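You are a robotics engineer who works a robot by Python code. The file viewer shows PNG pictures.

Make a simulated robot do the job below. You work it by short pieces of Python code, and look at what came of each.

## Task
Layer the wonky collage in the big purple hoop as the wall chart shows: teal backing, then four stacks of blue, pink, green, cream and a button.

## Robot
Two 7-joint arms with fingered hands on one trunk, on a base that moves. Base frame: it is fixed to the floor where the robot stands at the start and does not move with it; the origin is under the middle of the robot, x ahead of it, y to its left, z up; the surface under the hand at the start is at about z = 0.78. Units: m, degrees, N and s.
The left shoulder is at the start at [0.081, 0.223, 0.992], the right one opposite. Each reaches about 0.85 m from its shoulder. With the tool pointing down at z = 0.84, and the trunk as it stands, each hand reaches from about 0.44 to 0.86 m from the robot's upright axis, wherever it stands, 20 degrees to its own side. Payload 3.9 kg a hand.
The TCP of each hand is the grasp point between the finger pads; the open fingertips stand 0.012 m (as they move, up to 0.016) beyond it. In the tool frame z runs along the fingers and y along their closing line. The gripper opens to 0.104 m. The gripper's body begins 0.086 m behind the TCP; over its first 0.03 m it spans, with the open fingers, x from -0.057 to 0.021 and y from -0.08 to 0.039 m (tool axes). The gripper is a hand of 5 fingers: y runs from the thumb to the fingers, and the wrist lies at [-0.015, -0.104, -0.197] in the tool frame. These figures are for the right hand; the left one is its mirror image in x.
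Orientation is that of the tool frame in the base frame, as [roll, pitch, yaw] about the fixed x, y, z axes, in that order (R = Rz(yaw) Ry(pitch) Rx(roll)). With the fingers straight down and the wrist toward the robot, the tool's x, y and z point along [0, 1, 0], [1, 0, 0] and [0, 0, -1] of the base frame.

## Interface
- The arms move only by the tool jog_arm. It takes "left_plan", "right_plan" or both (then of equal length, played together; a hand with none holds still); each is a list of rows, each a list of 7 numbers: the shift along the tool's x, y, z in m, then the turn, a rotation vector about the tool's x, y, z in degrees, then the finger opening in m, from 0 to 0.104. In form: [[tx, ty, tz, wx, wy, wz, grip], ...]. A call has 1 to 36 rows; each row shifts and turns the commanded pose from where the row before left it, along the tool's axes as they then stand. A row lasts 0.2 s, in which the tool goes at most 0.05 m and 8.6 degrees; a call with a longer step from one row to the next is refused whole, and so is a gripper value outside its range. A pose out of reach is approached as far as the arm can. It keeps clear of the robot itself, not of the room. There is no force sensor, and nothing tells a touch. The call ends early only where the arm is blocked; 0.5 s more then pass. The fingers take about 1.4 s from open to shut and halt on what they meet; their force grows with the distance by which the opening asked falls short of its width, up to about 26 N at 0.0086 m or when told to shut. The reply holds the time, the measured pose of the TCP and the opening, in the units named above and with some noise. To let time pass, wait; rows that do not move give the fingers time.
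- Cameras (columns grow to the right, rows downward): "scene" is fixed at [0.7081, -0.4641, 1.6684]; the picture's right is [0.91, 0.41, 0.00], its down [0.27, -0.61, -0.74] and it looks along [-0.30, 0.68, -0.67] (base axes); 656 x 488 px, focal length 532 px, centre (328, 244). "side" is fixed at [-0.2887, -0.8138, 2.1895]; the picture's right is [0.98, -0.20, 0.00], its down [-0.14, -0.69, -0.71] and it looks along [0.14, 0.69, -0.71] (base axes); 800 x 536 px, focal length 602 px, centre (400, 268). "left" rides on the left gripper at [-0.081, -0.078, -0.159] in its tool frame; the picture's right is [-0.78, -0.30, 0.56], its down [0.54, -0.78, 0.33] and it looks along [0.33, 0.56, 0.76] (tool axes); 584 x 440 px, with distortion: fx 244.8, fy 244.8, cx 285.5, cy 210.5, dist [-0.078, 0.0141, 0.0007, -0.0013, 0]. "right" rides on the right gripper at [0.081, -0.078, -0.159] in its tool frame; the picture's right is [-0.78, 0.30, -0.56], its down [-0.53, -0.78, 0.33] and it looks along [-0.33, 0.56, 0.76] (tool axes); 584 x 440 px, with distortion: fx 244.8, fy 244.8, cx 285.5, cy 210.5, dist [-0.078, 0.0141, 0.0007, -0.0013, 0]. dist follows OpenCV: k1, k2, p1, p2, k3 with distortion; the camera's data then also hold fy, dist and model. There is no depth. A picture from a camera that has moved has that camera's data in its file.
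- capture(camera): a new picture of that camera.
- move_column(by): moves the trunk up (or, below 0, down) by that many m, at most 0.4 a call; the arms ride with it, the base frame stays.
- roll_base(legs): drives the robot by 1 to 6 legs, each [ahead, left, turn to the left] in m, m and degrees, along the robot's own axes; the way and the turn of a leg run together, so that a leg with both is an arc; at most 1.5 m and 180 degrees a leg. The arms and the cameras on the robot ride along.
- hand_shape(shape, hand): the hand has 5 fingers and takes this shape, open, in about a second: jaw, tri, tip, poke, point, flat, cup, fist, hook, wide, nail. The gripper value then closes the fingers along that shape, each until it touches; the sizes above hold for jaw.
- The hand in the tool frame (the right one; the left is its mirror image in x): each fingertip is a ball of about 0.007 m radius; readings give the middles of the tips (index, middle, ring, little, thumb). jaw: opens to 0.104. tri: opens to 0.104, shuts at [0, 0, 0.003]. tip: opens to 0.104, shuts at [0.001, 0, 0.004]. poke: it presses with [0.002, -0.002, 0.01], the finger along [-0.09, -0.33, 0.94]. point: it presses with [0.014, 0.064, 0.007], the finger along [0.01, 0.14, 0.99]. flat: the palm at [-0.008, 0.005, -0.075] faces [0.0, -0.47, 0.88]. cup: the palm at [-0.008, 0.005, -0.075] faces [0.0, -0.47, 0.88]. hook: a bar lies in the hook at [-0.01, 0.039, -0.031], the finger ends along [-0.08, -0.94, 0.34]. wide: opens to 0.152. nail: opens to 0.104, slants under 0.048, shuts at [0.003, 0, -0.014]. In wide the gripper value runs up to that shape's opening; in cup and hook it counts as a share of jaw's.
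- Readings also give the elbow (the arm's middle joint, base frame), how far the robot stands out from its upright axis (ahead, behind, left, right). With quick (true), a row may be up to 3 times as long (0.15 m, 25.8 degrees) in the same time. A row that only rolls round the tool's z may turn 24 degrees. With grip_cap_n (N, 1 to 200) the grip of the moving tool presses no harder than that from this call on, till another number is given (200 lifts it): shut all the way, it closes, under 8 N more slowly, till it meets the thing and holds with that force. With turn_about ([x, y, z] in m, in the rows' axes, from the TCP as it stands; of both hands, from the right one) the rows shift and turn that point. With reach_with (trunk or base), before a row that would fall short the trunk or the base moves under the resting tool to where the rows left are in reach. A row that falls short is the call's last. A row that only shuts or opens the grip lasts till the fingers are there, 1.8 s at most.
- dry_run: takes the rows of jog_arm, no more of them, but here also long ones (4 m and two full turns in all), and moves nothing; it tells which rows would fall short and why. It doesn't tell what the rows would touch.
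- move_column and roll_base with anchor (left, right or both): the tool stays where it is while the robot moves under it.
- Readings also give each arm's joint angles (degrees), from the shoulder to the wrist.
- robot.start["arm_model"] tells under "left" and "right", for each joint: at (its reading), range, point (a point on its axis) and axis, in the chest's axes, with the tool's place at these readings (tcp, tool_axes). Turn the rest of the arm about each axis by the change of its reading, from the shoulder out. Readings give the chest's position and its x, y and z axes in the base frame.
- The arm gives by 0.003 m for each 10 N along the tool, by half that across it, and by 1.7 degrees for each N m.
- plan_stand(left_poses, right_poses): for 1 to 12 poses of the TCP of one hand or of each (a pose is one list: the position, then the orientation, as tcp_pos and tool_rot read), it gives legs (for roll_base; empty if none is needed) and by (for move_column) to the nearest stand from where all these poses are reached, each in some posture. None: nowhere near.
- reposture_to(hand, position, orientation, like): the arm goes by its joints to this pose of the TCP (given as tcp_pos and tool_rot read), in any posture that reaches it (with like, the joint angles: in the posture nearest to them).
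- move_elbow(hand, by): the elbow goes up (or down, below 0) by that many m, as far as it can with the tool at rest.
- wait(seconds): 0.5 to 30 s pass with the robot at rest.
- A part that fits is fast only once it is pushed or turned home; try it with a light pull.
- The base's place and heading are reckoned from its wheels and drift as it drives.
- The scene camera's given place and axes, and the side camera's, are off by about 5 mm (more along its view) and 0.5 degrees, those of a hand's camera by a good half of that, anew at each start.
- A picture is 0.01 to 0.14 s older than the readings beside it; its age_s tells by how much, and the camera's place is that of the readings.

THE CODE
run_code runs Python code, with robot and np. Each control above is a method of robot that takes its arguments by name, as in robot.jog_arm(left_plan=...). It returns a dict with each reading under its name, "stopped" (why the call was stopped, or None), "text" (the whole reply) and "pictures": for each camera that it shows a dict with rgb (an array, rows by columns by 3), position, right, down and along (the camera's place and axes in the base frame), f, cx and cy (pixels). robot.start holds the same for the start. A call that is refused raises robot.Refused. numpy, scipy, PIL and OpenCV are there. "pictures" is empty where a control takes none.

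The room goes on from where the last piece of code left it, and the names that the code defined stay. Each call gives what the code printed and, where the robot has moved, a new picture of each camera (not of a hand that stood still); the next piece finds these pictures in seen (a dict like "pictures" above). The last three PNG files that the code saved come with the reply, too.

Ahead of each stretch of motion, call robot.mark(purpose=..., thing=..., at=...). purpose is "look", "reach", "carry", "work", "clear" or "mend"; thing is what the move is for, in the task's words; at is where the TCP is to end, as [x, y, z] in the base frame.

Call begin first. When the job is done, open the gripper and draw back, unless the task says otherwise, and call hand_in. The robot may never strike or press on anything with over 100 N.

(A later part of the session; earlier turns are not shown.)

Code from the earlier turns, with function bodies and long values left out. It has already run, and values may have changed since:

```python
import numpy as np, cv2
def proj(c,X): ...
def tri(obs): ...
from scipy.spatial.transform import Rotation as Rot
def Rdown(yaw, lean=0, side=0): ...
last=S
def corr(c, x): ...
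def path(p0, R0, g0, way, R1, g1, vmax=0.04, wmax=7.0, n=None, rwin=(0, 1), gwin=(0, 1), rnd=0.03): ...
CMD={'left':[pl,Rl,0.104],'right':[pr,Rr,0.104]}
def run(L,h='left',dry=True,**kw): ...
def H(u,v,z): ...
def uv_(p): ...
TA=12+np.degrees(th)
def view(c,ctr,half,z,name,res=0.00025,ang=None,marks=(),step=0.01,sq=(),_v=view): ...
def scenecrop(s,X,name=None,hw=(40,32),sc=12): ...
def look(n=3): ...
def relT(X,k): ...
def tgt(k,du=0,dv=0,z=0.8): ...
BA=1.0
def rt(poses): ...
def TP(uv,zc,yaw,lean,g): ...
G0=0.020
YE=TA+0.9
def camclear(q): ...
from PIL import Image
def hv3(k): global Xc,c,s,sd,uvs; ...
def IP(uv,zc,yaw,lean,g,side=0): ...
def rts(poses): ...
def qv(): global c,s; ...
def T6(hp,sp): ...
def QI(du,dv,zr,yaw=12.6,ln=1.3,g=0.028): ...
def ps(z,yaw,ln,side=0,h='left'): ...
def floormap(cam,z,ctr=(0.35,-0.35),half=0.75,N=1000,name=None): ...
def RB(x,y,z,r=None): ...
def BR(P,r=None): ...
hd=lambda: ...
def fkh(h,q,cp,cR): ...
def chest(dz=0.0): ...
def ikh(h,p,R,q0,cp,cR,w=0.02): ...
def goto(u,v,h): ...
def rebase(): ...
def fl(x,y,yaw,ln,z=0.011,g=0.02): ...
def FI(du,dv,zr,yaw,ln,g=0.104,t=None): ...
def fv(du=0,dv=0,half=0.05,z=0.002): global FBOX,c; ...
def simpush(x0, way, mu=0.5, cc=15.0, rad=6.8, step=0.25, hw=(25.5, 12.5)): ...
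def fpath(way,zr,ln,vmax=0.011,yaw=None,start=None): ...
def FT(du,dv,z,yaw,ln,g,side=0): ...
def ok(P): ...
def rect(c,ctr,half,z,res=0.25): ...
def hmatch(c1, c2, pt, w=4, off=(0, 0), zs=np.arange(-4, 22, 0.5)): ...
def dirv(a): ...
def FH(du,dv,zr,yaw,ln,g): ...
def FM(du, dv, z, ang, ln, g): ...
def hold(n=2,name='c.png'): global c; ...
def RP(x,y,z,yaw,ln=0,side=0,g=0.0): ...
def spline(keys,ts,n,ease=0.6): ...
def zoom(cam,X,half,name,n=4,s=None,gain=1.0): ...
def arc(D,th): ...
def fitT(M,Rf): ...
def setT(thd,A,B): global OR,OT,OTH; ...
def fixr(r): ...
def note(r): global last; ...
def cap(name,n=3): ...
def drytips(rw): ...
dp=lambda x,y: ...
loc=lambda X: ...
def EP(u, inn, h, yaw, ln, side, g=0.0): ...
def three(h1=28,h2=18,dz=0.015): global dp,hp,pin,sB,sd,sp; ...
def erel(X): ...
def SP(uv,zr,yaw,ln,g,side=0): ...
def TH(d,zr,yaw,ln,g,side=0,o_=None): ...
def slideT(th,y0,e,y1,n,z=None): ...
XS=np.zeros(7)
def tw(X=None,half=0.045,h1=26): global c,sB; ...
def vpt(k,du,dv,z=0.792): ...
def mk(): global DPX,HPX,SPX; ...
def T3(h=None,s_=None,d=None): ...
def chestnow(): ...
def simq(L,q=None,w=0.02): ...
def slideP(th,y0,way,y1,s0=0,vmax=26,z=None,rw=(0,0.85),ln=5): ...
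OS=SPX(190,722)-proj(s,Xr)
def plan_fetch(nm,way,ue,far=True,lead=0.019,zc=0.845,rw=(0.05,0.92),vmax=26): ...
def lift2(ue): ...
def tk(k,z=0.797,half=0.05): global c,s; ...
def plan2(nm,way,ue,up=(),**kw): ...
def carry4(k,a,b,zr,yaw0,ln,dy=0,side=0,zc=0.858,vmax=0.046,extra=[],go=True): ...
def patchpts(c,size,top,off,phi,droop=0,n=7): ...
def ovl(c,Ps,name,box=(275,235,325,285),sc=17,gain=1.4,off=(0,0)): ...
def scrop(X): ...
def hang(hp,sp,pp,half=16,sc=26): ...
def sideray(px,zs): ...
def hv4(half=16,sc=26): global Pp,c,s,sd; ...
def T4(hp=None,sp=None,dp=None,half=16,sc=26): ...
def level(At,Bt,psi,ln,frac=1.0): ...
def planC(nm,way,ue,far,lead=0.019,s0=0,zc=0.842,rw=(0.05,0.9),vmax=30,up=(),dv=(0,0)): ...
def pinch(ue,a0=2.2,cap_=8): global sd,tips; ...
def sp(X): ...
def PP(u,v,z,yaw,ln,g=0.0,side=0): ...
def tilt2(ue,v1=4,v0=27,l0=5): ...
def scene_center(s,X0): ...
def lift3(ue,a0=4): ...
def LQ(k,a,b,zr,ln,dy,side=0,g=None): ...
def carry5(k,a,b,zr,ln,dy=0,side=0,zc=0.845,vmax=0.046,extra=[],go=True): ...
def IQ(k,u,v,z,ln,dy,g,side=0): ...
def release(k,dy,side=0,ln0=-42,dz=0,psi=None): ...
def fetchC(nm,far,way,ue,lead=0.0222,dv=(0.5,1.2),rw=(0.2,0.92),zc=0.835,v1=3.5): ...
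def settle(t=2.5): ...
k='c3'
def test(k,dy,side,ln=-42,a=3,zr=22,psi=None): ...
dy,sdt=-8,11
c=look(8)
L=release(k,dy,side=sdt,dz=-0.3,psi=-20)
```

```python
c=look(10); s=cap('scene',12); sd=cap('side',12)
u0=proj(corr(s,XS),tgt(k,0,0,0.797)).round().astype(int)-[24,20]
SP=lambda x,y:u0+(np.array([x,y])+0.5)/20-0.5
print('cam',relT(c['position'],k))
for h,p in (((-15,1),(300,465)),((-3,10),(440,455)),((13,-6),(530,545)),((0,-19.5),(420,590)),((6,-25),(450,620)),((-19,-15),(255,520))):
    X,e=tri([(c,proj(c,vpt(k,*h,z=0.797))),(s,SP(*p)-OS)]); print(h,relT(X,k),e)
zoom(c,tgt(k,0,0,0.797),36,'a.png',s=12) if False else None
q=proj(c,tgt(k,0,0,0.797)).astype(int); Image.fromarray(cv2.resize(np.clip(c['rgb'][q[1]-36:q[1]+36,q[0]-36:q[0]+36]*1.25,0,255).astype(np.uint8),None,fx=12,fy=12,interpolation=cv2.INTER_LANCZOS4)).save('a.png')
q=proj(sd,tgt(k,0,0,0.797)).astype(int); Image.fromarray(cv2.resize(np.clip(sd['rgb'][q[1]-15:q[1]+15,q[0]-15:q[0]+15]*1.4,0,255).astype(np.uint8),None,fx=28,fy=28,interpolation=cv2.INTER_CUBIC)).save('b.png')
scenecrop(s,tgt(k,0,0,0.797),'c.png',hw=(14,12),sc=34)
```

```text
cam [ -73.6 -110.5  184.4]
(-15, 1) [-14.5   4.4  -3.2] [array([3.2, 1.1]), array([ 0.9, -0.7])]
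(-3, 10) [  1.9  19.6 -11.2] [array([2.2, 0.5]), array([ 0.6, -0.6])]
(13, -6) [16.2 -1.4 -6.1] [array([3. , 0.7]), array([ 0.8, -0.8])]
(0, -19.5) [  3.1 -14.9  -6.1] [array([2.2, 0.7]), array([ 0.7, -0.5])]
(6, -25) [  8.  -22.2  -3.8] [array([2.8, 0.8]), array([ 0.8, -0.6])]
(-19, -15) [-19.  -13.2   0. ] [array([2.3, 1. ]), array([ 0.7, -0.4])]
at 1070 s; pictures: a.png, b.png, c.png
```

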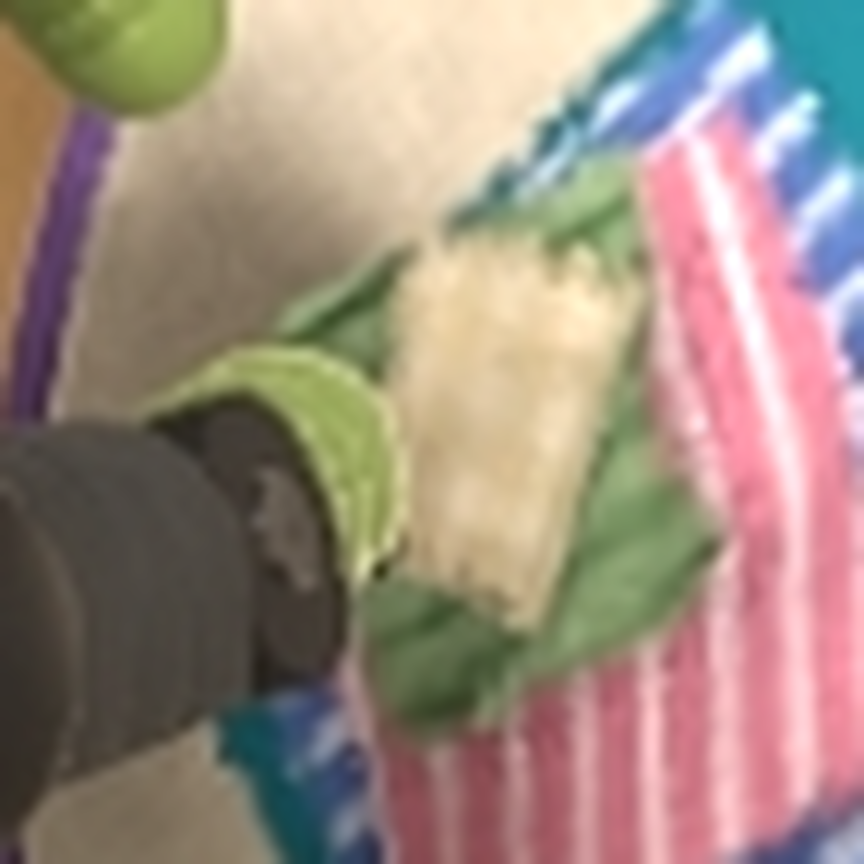

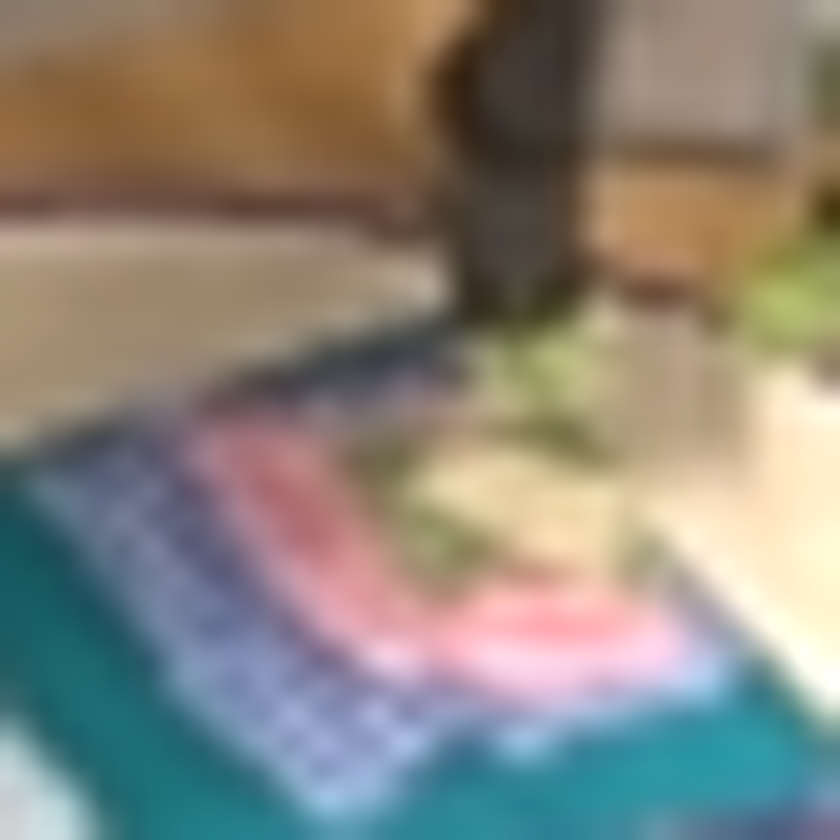

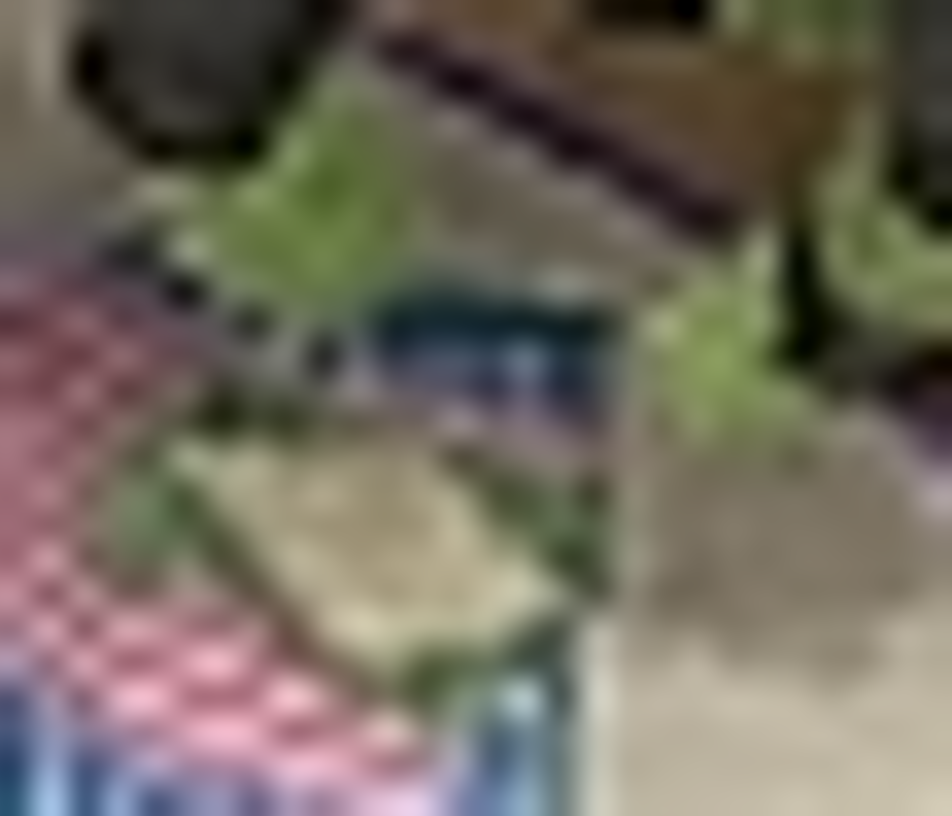

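```python
p0,R0,g0=CMD['left']; e=np.array(H(0.105,-0.048,0.832)); R1=Rdown(YE+2,3)
L=path(p0,R0,g0,[np.array(H(0.092,0.0,0.836)),e],R1,G0,vmax=0.04,rwin=(0,1),wmax=8.0)
print(len(L),rt(L)); print([x[2] for x in simq(L)])
robot.mark(purpose='look',thing='cream patch on the third stack, on the way to the last cream',at=[float(x) for x in e])
run(L)
c=look(8); view(c,tgt(k),0.04,0.797,'a.png',res=0.04/440,sq=[(*tgt(k)[:2],TA+BA-15,0.037)]); print(relT(c['position'],k))
q=proj(c,tgt(k,0,0,0.797)).astype(int); Image.fromarray(cv2.resize(np.clip(c['rgb'][max(q[1]-55,0):q[1]+55,q[0]-55:q[0]+55]*1.15,0,255).astype(np.uint8),None,fx=8,fy=8,interpolation=cv2.INTER_LANCZOS4)).save('b.png')
```

```text
14 left hand would fall short: row 11, 12 (row 11: the arm is stretched; short by 0.005 m and 5.0 degrees; no clear posture reaches the last pose from here; it does with the base 0.071 m ahead and 0.071 to the left; it does with the tool turned by [29.0, 7.0, 0.0] degrees about the base axes; with reach_with the robot looks for a p
[(97, 44), (93, 52), (87, 62), (78, 72), (68, 83), (55, 91), (41, 98), (30, 103), (28, 103), (39, 99), (44, 97), (49, 95), (54, 92), (58, 90)]
Traceback (most recent call last):
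  File "code428", line 5, in <module>
    run(L)
    ~~~^^^
  File "code11", line 10, in run
    if 'every row is in reach' not in d['text']: raise RuntimeError(d['text'])
                                                 ^^^^^^^^^^^^^^^^^^^^^^^^^^^^^
RuntimeError: left hand would fall short: row 11, 12 (row 11: the arm is stretched; short by 0.005 m and 5.0 degrees; no clear posture reaches the last pose from here; it does with the base 0.071 m ahead and 0.071 to the left; it does with the tool turned by [29.0, 7.0, 0.0] degrees about the base axes; with reach_with the robot looks for a place from which the rows are in reach)
left fingertips at the last pose, as now bent (base frame): [[0.524, 0.47, 0.826], [0.528, 0.495, 0.876], [0.543, 0.502, 0.884], [0.554, 0.507, 0.891], [0.516, 0.504, 0.826]]
at 1070 s; pictures: scene, side
```

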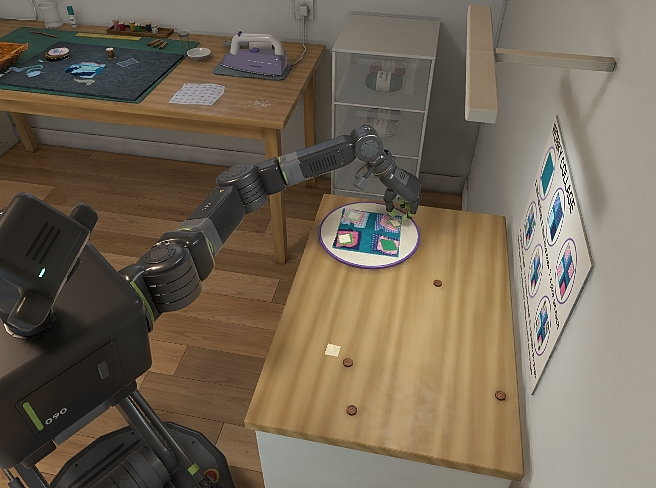

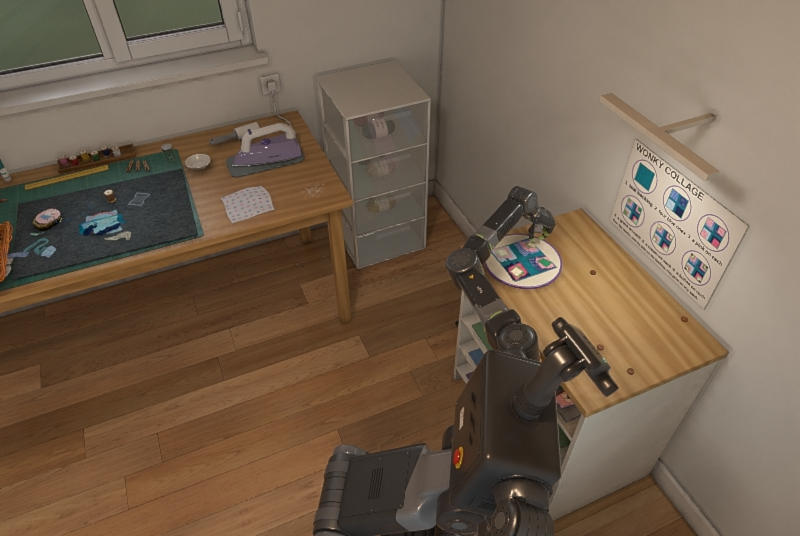

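```python
X3=np.array(tgt('c3',-0.002,-0.002,0.797)); res=[]
q0=np.array(last['left_joint angles'],float); cp,cR=chestnow(); p0,R0,g0=CMD['left']
for yaw in (0,20,40,60,80,100,120,140):
  for ln in (-45,-30,-15,0):
    for sd_ in (-10,0,10):
      R=Rdown(yaw,ln,sd_); off=R@np.array([-0.081,-0.078,-0.159])
      for du,dv in ((0,0),(-25,0),(0,-25),(-35,-25),(25,-25),(-50,0),(-30,20)):
        p=np.array(tgt('c3',du/1000,dv/1000,0.8))-off; p[2]=0.832
        d=X3-(p+off); dl=R.T@d; 
        ax=dl@[0.33,0.56,0.76]; px=285+245*(dl@[-0.78,-0.30,0.56])/ax; py=210+245*(dl@[0.54,-0.78,0.33])/ax
        if not(330<px<540 and 30<py<400): continue
        q,e=ikh('left',p,R,q0,cp,cR,0.02)
        if e<0.5 and camclear(q)[0]>60:
            ang=np.degrees(Rot.from_matrix(R0.T@R).magnitude())
            res.append((round(np.degrees(np.arctan2(-d[2],np.hypot(*d[:2])))),yaw,ln,sd_,du,dv,uv_(p).tolist(),round(ang),round(np.linalg.norm(p-p0)*1000),camclear(q),int(q[3])))
res.sort(key=lambda r:(-r[0]//8,r[7]))
for r in res[:45]: print(r)
```

```text
(89, 140, 0, 10, 0, 0, [56.2, 180.0], 45, 142, (106, -10), 34)
(89, 140, -15, 10, 0, 0, [25.1, 155.5], 47, 125, (105, 17), 17)
(89, 140, 0, 0, 0, 0, [72.5, 159.3], 47, 121, (106, -7), 31)
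(89, 140, -15, 0, 0, 0, [38.1, 132.2], 50, 99, (106, 14), 18)
(89, 140, 0, -10, 0, 0, [90.4, 136.7], 50, 100, (106, -6), 30)
(89, 140, -15, -10, 0, 0, [53.6, 107.7], 54, 71, (106, 7), 22)
(83, 120, 0, 10, 0, -25, [102.3, 148.8], 25, 115, (103, 27), 25)
(83, 120, 0, 0, 0, -25, [110.6, 123.8], 28, 95, (101, 36), 18)
(83, 140, 0, 10, -25, 0, [31.2, 179.6], 45, 146, (106, -12), 42)
(83, 140, 0, 10, 0, -25, [56.6, 155.0], 45, 117, (105, -21), 47)
(83, 140, -15, 10, -25, 0, [0.1, 155.1], 47, 136, (106, 10), 31)
(83, 140, -15, 10, 0, -25, [25.6, 130.5], 47, 102, (107, 2), 38)
(83, 140, 0, 0, -25, 0, [47.5, 158.9], 47, 123, (106, -10), 40)
(83, 140, 0, 0, 0, -25, [73.0, 134.3], 47, 96, (105, -20), 46)
(84, 140, -15, 0, -25, 0, [13.1, 131.7], 50, 109, (106, 7), 32)
(84, 140, -15, 0, 0, -25, [38.6, 107.2], 50, 76, (107, -3), 39)
(84, 140, 0, -10, -25, 0, [65.4, 136.2], 50, 98, (106, -10), 39)
(84, 140, 0, -10, 0, -25, [90.8, 111.7], 50, 76, (105, -21), 45)
(83, 140, -30, 10, 0, -25, [-7.5, 104.4], 53, 102, (103, 26), 25)
(84, 140, -15, -10, -25, 0, [28.6, 107.2], 54, 80, (107, 1), 33)
(84, 140, -15, -10, 0, -25, [54.1, 82.7], 54, 47, (106, -10), 40)
(81, 140, -15, -10, 25, -25, [79.1, 83.1], 54, 46, (106, -5), 31)
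(81, 140, -15, -10, -30, 20, [23.3, 127.1], 54, 100, (105, 18), 15)
(84, 140, -30, 0, -25, 0, [-23.1, 103.2], 56, 113, (103, 27), 19)
(84, 140, -30, 0, 0, -25, [2.3, 78.6], 56, 79, (106, 15), 30)
(84, 140, -30, -10, -25, 0, [-9.8, 76.9], 61, 89, (106, 13), 27)
(83, 0, -45, 10, -25, 0, [150.9, 69.8], 101, 87, (89, 59), 27)
(83, 0, -45, 10, 0, -25, [176.3, 45.3], 101, 107, (87, 62), 26)
(77, 100, 0, 10, -35, -25, [108.1, 126.8], 6, 96, (84, 65), 12)
(77, 120, 0, 10, -35, -25, [67.3, 148.2], 25, 110, (105, 21), 40)
(75, 120, 0, 10, -50, 0, [51.9, 173.0], 25, 136, (102, 33), 28)
(78, 120, -15, 10, -35, -25, [29.7, 135.8], 28, 105, (99, 40), 30)
(78, 120, 0, 0, -35, -25, [75.6, 123.2], 28, 85, (103, 26), 36)
(76, 120, 0, 0, -50, 0, [60.1, 147.9], 28, 110, (99, 41), 21)
(79, 120, -15, 0, -35, -25, [34.0, 109.4], 31, 80, (98, 41), 28)
(79, 120, 0, -10, -35, -25, [84.6, 95.8], 33, 59, (103, 29), 33)
(77, 120, 0, -10, -50, 0, [69.2, 120.5], 33, 82, (96, 46), 15)
(78, 120, -30, 10, -35, -25, [-10.3, 122.6], 37, 116, (88, 60), 15)
(80, 120, -15, -10, -35, -25, [40.1, 81.1], 37, 52, (100, 38), 28)
(79, 120, -30, 0, -35, -25, [-9.8, 95.0], 40, 98, (90, 57), 16)
(77, 140, 0, 10, -35, -25, [21.6, 154.4], 45, 126, (104, -21), 56)
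(79, 140, 0, 10, 25, -25, [81.6, 155.5], 45, 118, (105, -19), 39)
(75, 140, 0, 10, -50, 0, [6.2, 179.2], 45, 154, (106, -13), 48)
(78, 140, -15, 10, -35, -25, [-9.4, 129.9], 47, 121, (107, -2), 48)
(80, 140, -15, 10, 25, -25, [50.6, 131.0], 47, 95, (106, 8), 27)
at 1070 s; pictures: none, as the robot has not moved
```

```python
R1=Rdown(128,-15,-10); e=np.array(tgt('c3',-0.015,-0.022,0.8))-R1@np.array([-0.081,-0.078,-0.159]); e[2]=0.830
L=path(p0,R0,g0,[e],R1,G0,vmax=0.04,rwin=(0,1),wmax=8.0)
print(len(L),rt(L),uv_(e)); print([x[2] for x in simq(L)])
robot.mark(purpose='look',thing='cream patch on the third stack',at=[float(x) for x in e])
run(L)
c=look(8); view(c,tgt(k),0.04,0.797,'a.png',res=0.04/440,sq=[(*tgt(k)[:2],TA+BA-15,0.037)]); print(relT(c['position'],k))
def hz(X,h=45,sc=9,name='b.png',gain=1.15):
    q=proj(c,X).astype(int); Image.fromarray(cv2.resize(np.clip(c['rgb'][max(q[1]-h,0):q[1]+h,max(q[0]-h,0):q[0]+h]*gain,0,255).astype(np.uint8),None,fx=sc,fy=sc,interpolation=cv2.INTER_LANCZOS4)).save(name)
hz(tgt(k,0,0,0.797))
```

```text
8 OK [51.7 85.7]
[(100, 37), (101, 34), (102, 31), (103, 27), (104, 24), (104, 22), (104, 22), (104, 23)]
t 1072.4 stop None tcp [0.4199 0.6158 0.8274] err [ 0.4 -2.6 -2.6] rot [-164.6, 9.9, 130.8] gap 0.0189 ix [-1.0, 16.8, 4.3] mid [9.5, -4.1, -47.2] th [-0.4, -17.7, 3.3]
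[-13.6 -23.1 222.4]
at 1072 s; pictures: scene, left, side, a.png, b.png
```

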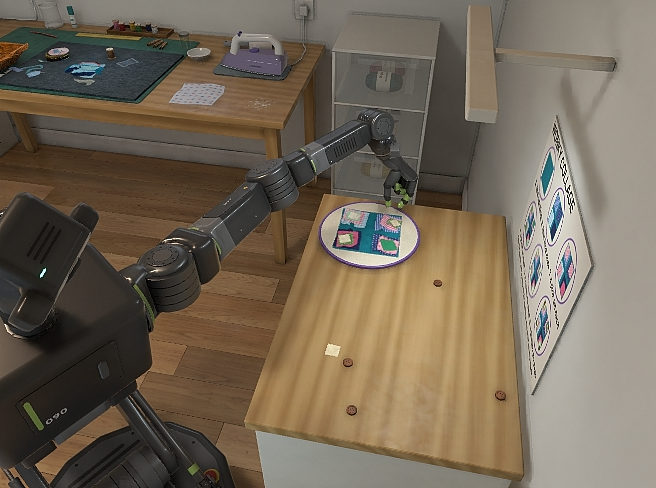

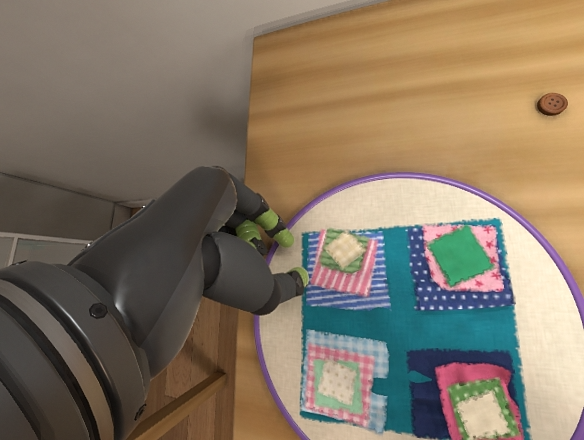

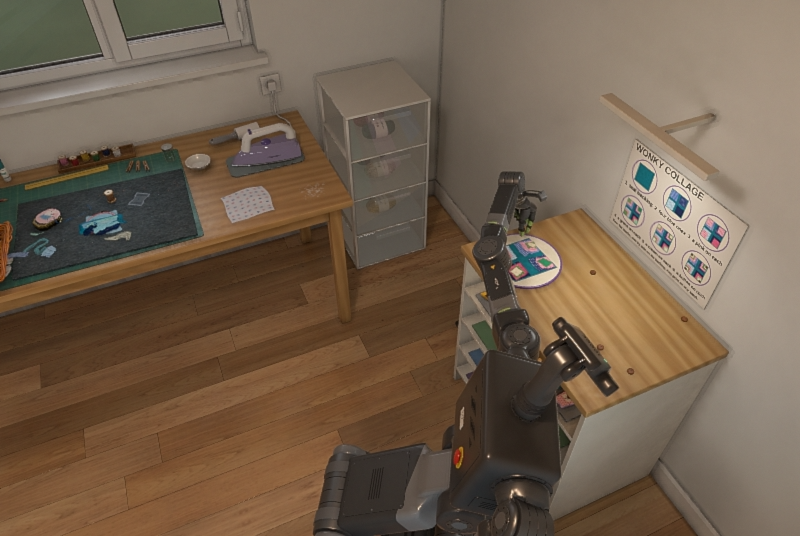

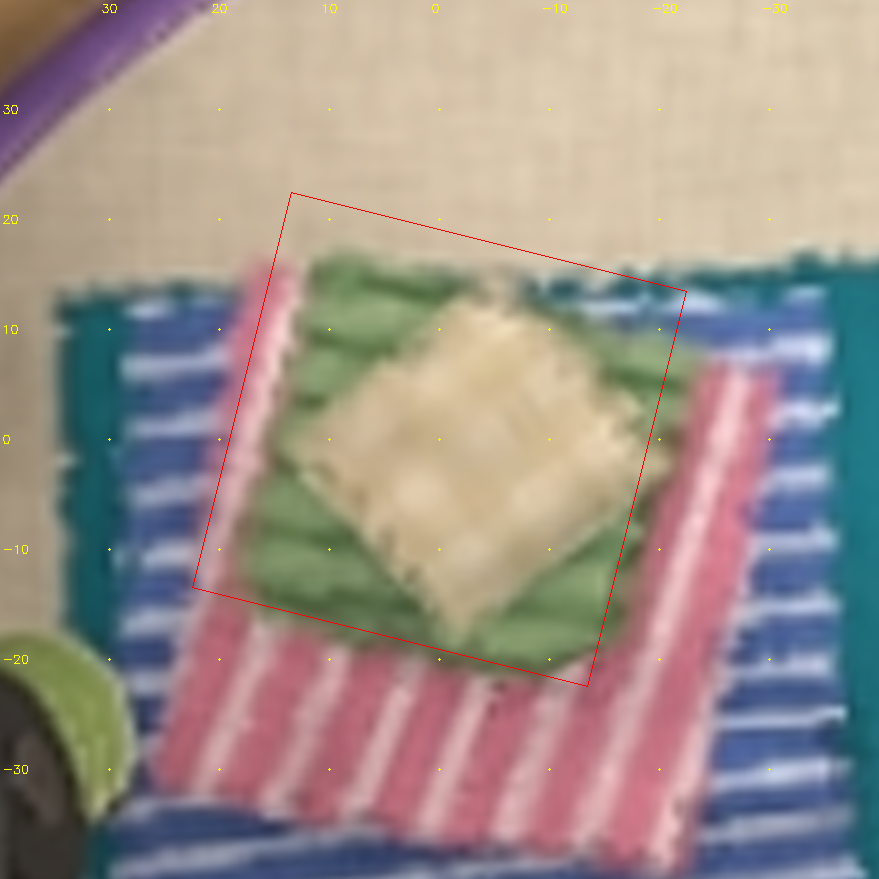

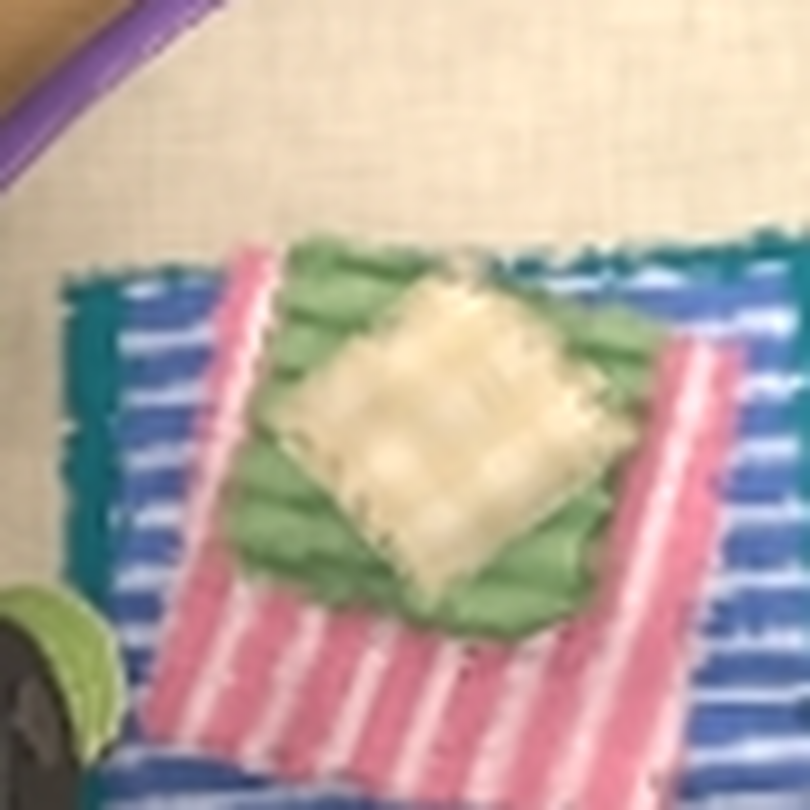

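```python
c=look(12); cTop=c
view(c,np.array(H(0,0,0.795)),0.095,0.795,'a.png',res=0.095/600)
Image.fromarray(cv2.resize(np.clip(c['rgb'][205:440,290:540]*1.1,0,255).astype(np.uint8),None,fx=5,fy=5,interpolation=cv2.INTER_LANCZOS4)).save('b.png')
s=cap('scene',12); scenecrop(s,np.array(H(0,0,0.795)),'c.png',hw=(42,30),sc=15)
```

```text
at 1072 s; pictures: a.png, b.png, c.png
```

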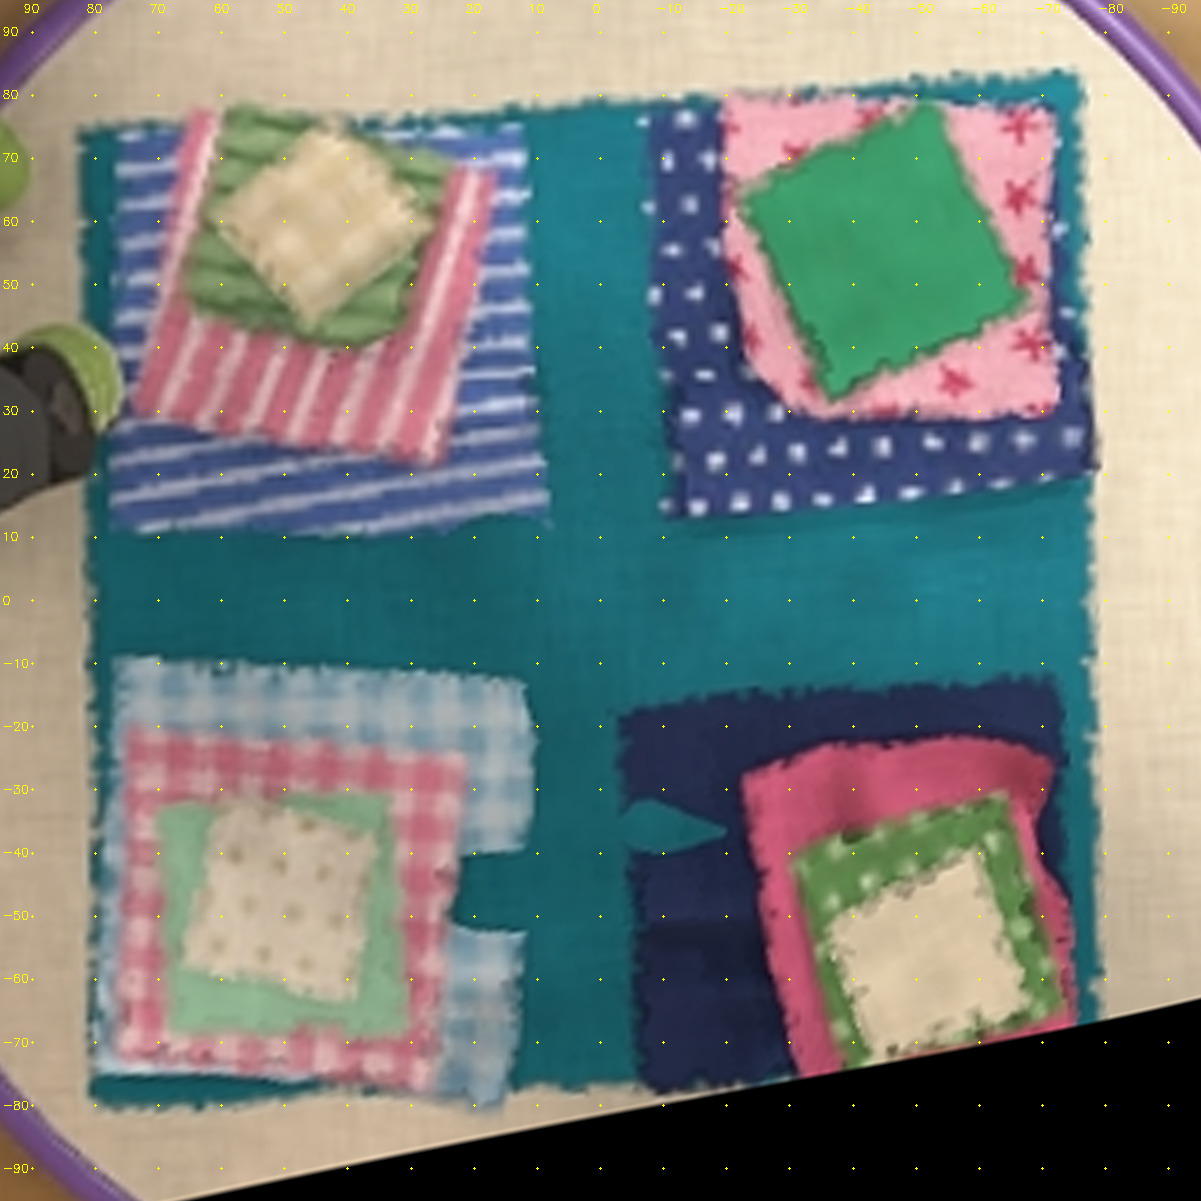

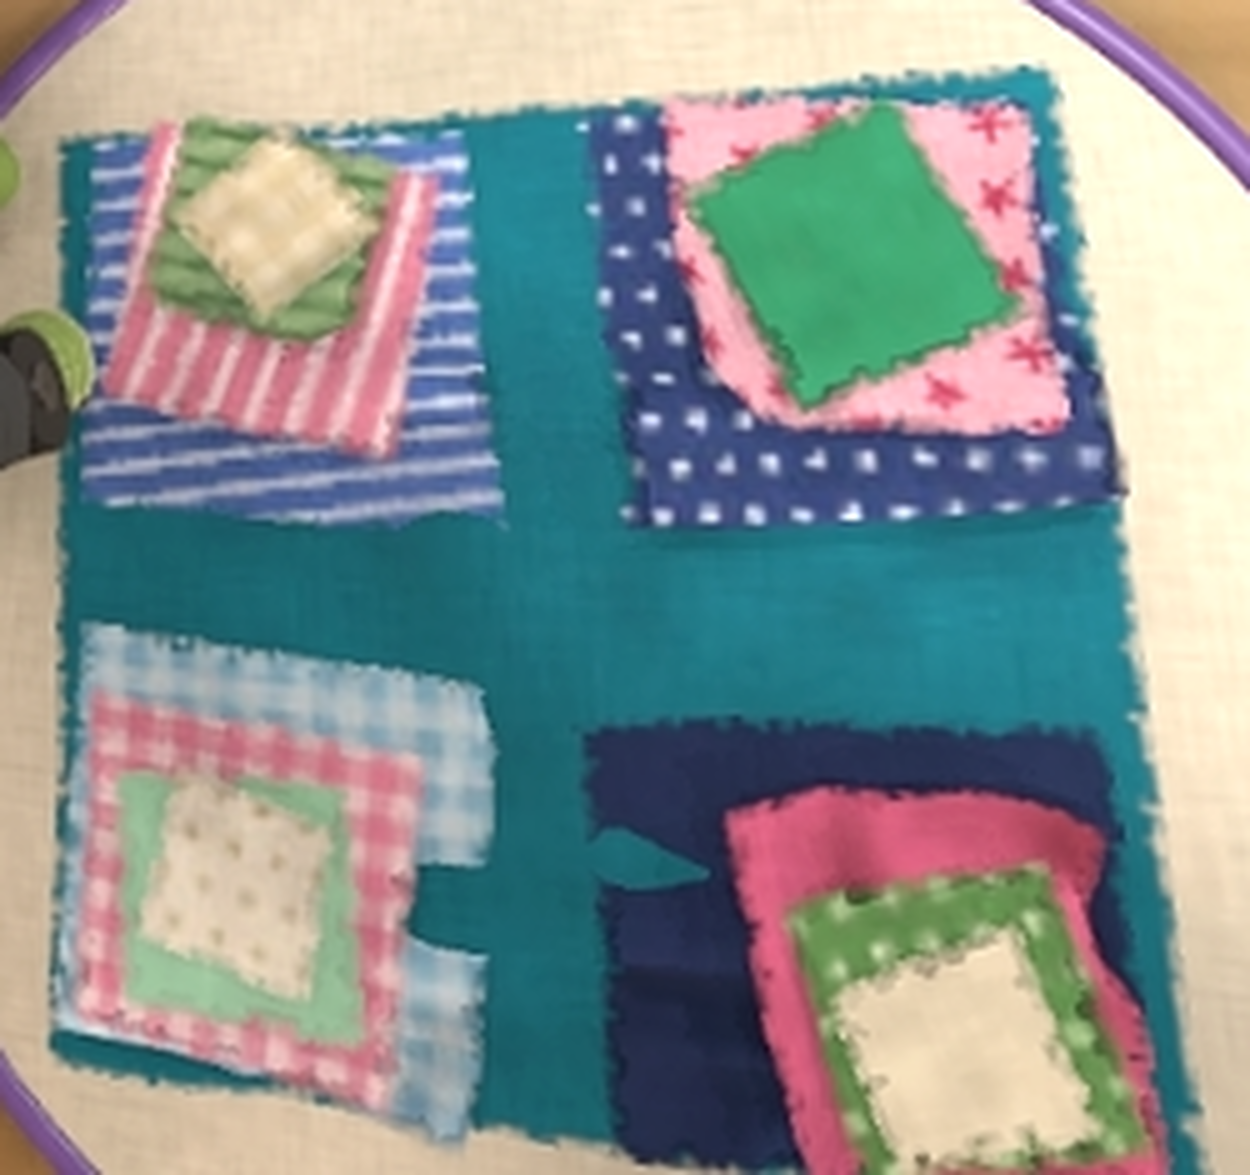

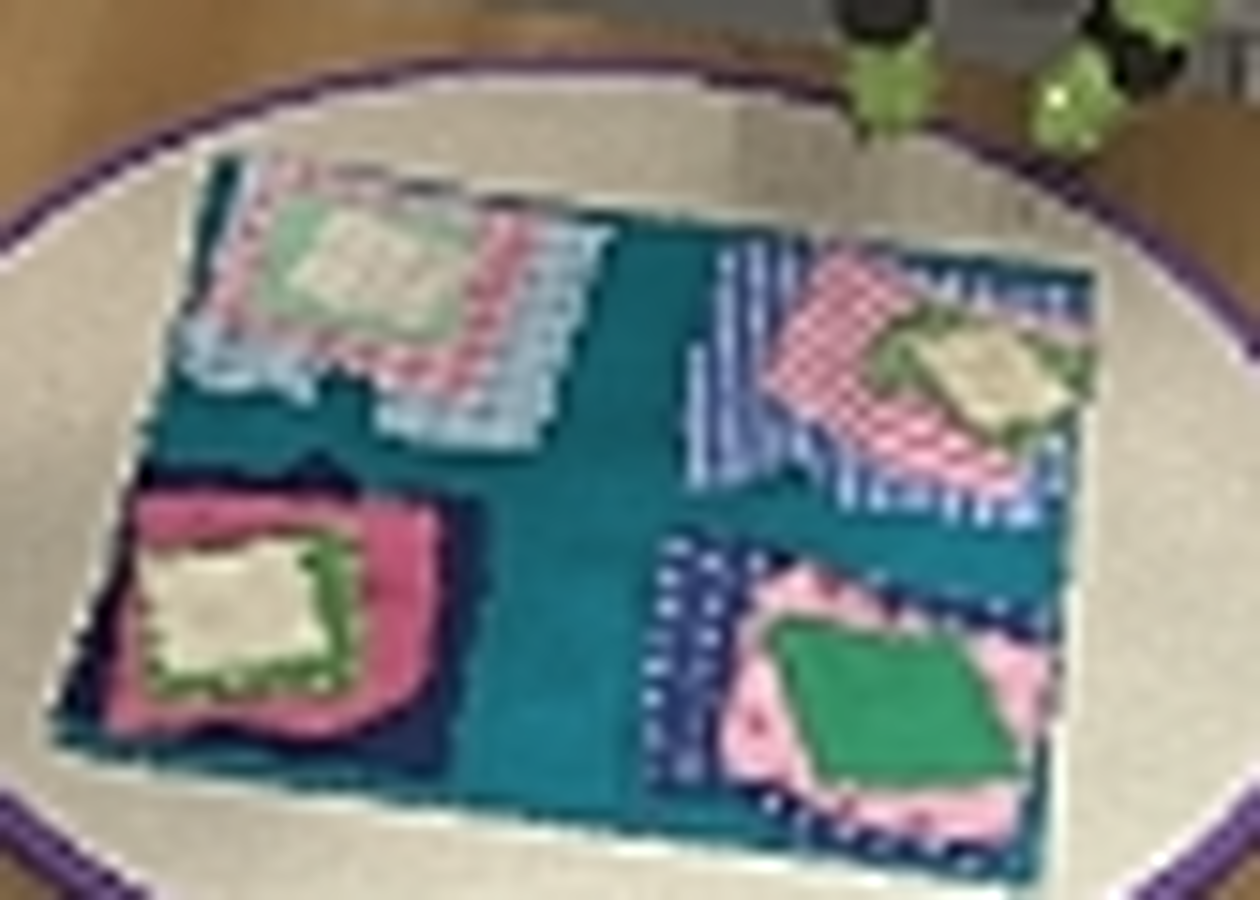

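```python
def TB(u,v,zr,yaw=105,ln=10,g=0.06): return TP((u,v),0.791+zr/1000+0.007,yaw,ln,g)
p0,R0,g0=CMD['left']; e=TB(33,28,17)
L=path(p0,R0,g0,[e[0]+[0,0.01,0.012],e[0]],e[1],e[2],vmax=0.03,rwin=(0,0.9),wmax=7.8)
print(len(L),rt(L+[TB(33,28,3),TB(15,28,3)]),[x[2] for x in simq(L)])
robot.mark(purpose='mend',thing='ruck in the blue patch of the third stack',at=[float(x) for x in TB(33,28,4)[0]])
run(L)
def tb(X=(45,35),half=0.05,z=0.793):
    global c,s
    c=look(6); s=cap('scene',8); tp=[c['tcp']+c['R']@c['tips'][i] for i in (4,0)]
    view(c,np.array(H(X[0]/1000,X[1]/1000,z)),half,z,'a.png',res=half/440,marks=tp); scenecrop(s,np.array(H(X[0]/1000,X[1]/1000,0.797)),'b.png',hw=(22,17),sc=22)
    for t in tp: print(uv_(t),round((t[2]-0.798)*1000,1))
    print('cam',uv_(c['position']),round((c['position'][2]-0.791)*1000))
tb()
```

```text
7 OK [(105, 19), (105, 16), (106, 15), (105, 16), (105, 18), (105, 20), (105, 18)]
t 1074.3 stop None tcp [0.4481 0.5647 0.8226] err [-0.2 -2.9 -1.9] rot [170.0, 0.0, 104.8] gap 0.0588 ix [-0.3, 37.1, 4.2] mid [9.5, -4.1, -47.2] th [1.2, -38.2, 3.1]
[31.5 26.2] 15.0
[105.8  28.6] 27.0
cam [-30.5 -59. ] 175
at 1074 s; pictures: scene, left, side, a.png, b.png
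```

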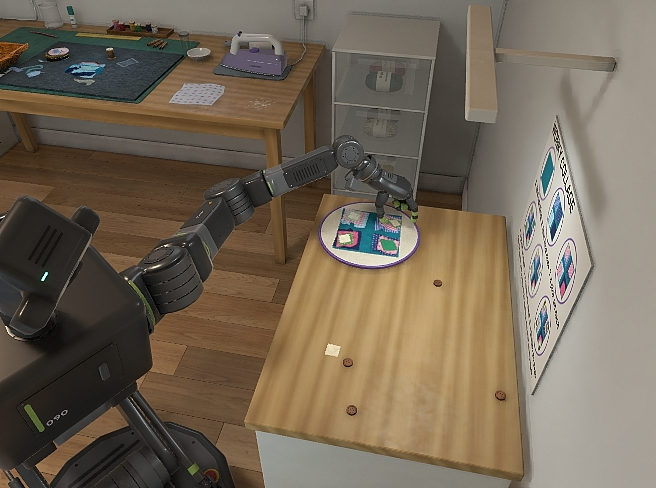

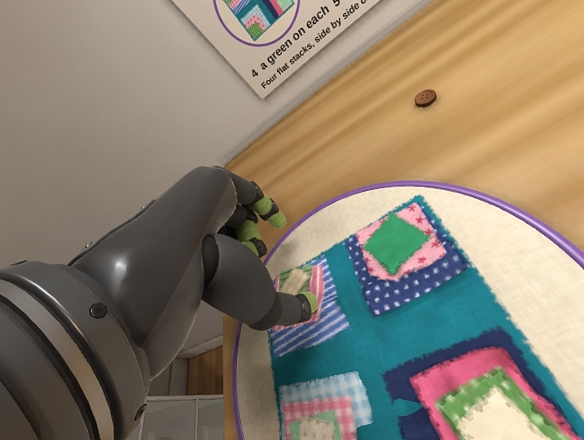

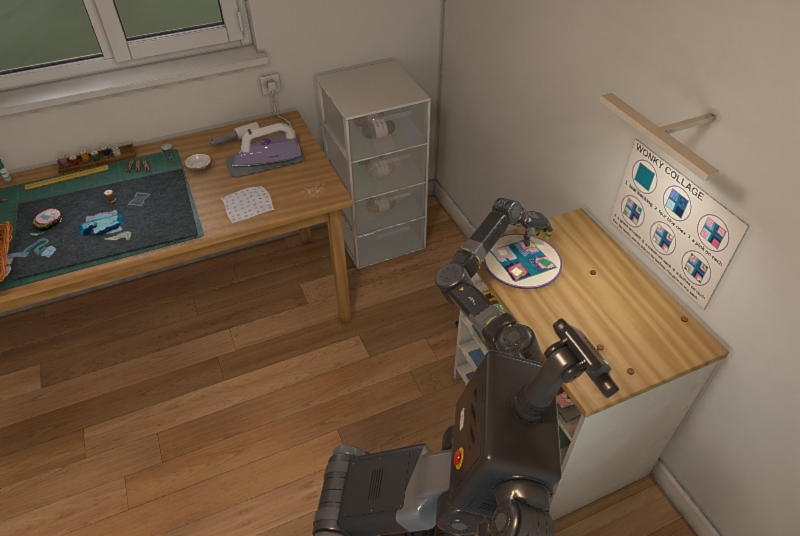

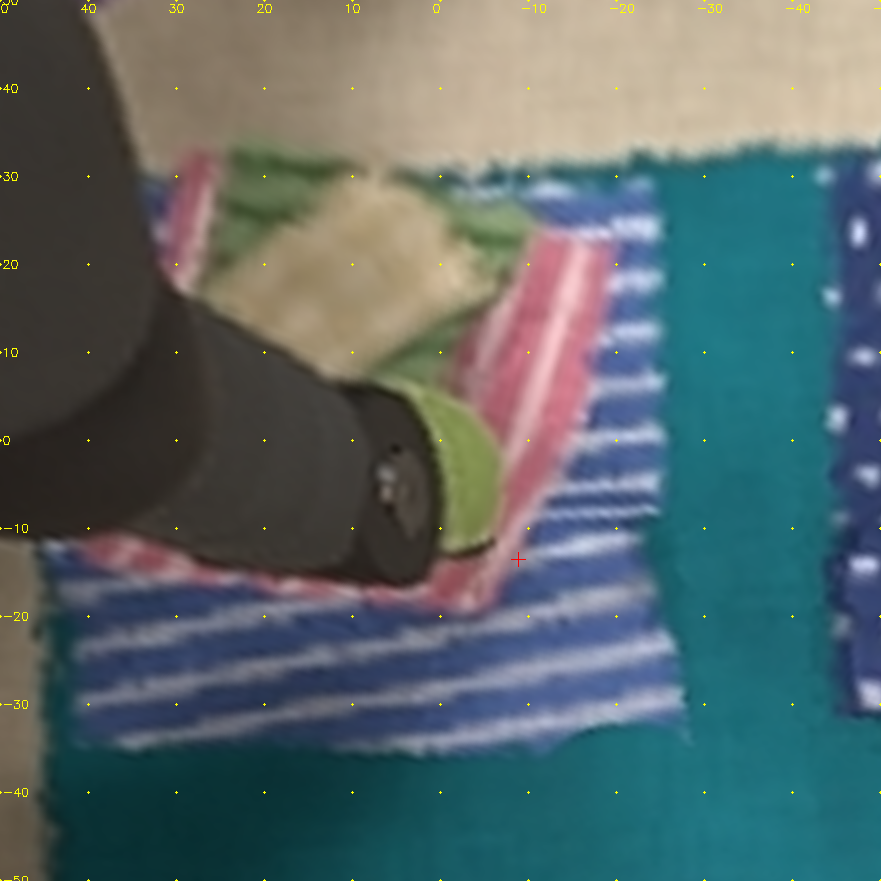

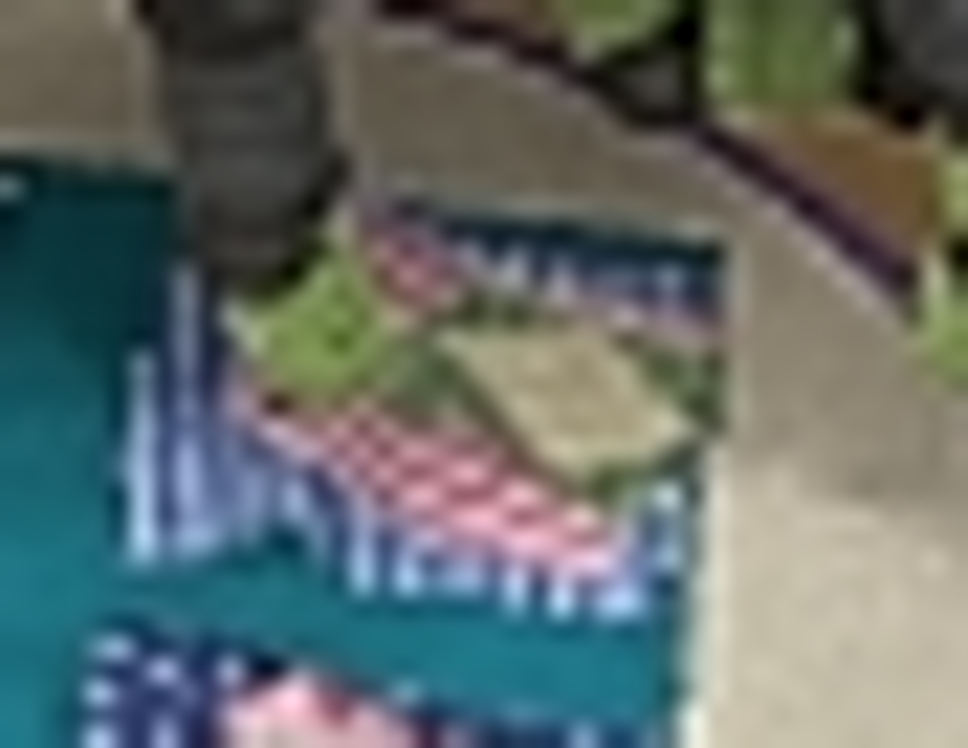

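```python
run([TB(35,20,14),TB(34.5,18,10),TB(32.5,18,6.5),TB(30,18,4.0)]); tb(X=(35,30),half=0.045)
```

```text
t 1075.4 stop None tcp [0.4469 0.5552 0.81  ] err [-0.5 -2.  -1.5] rot [170.1, 0.0, 104.9] gap 0.0592 ix [-0.3, 37.1, 4.2] mid [9.5, -4.1, -47.2] th [1.2, -38.2, 3.1]
[28.7 16.8] 3.1
[103.   19.5] 15.1
cam [-33.2 -68.3] 163
at 1075 s; pictures: scene, left, side, a.png, b.png
```

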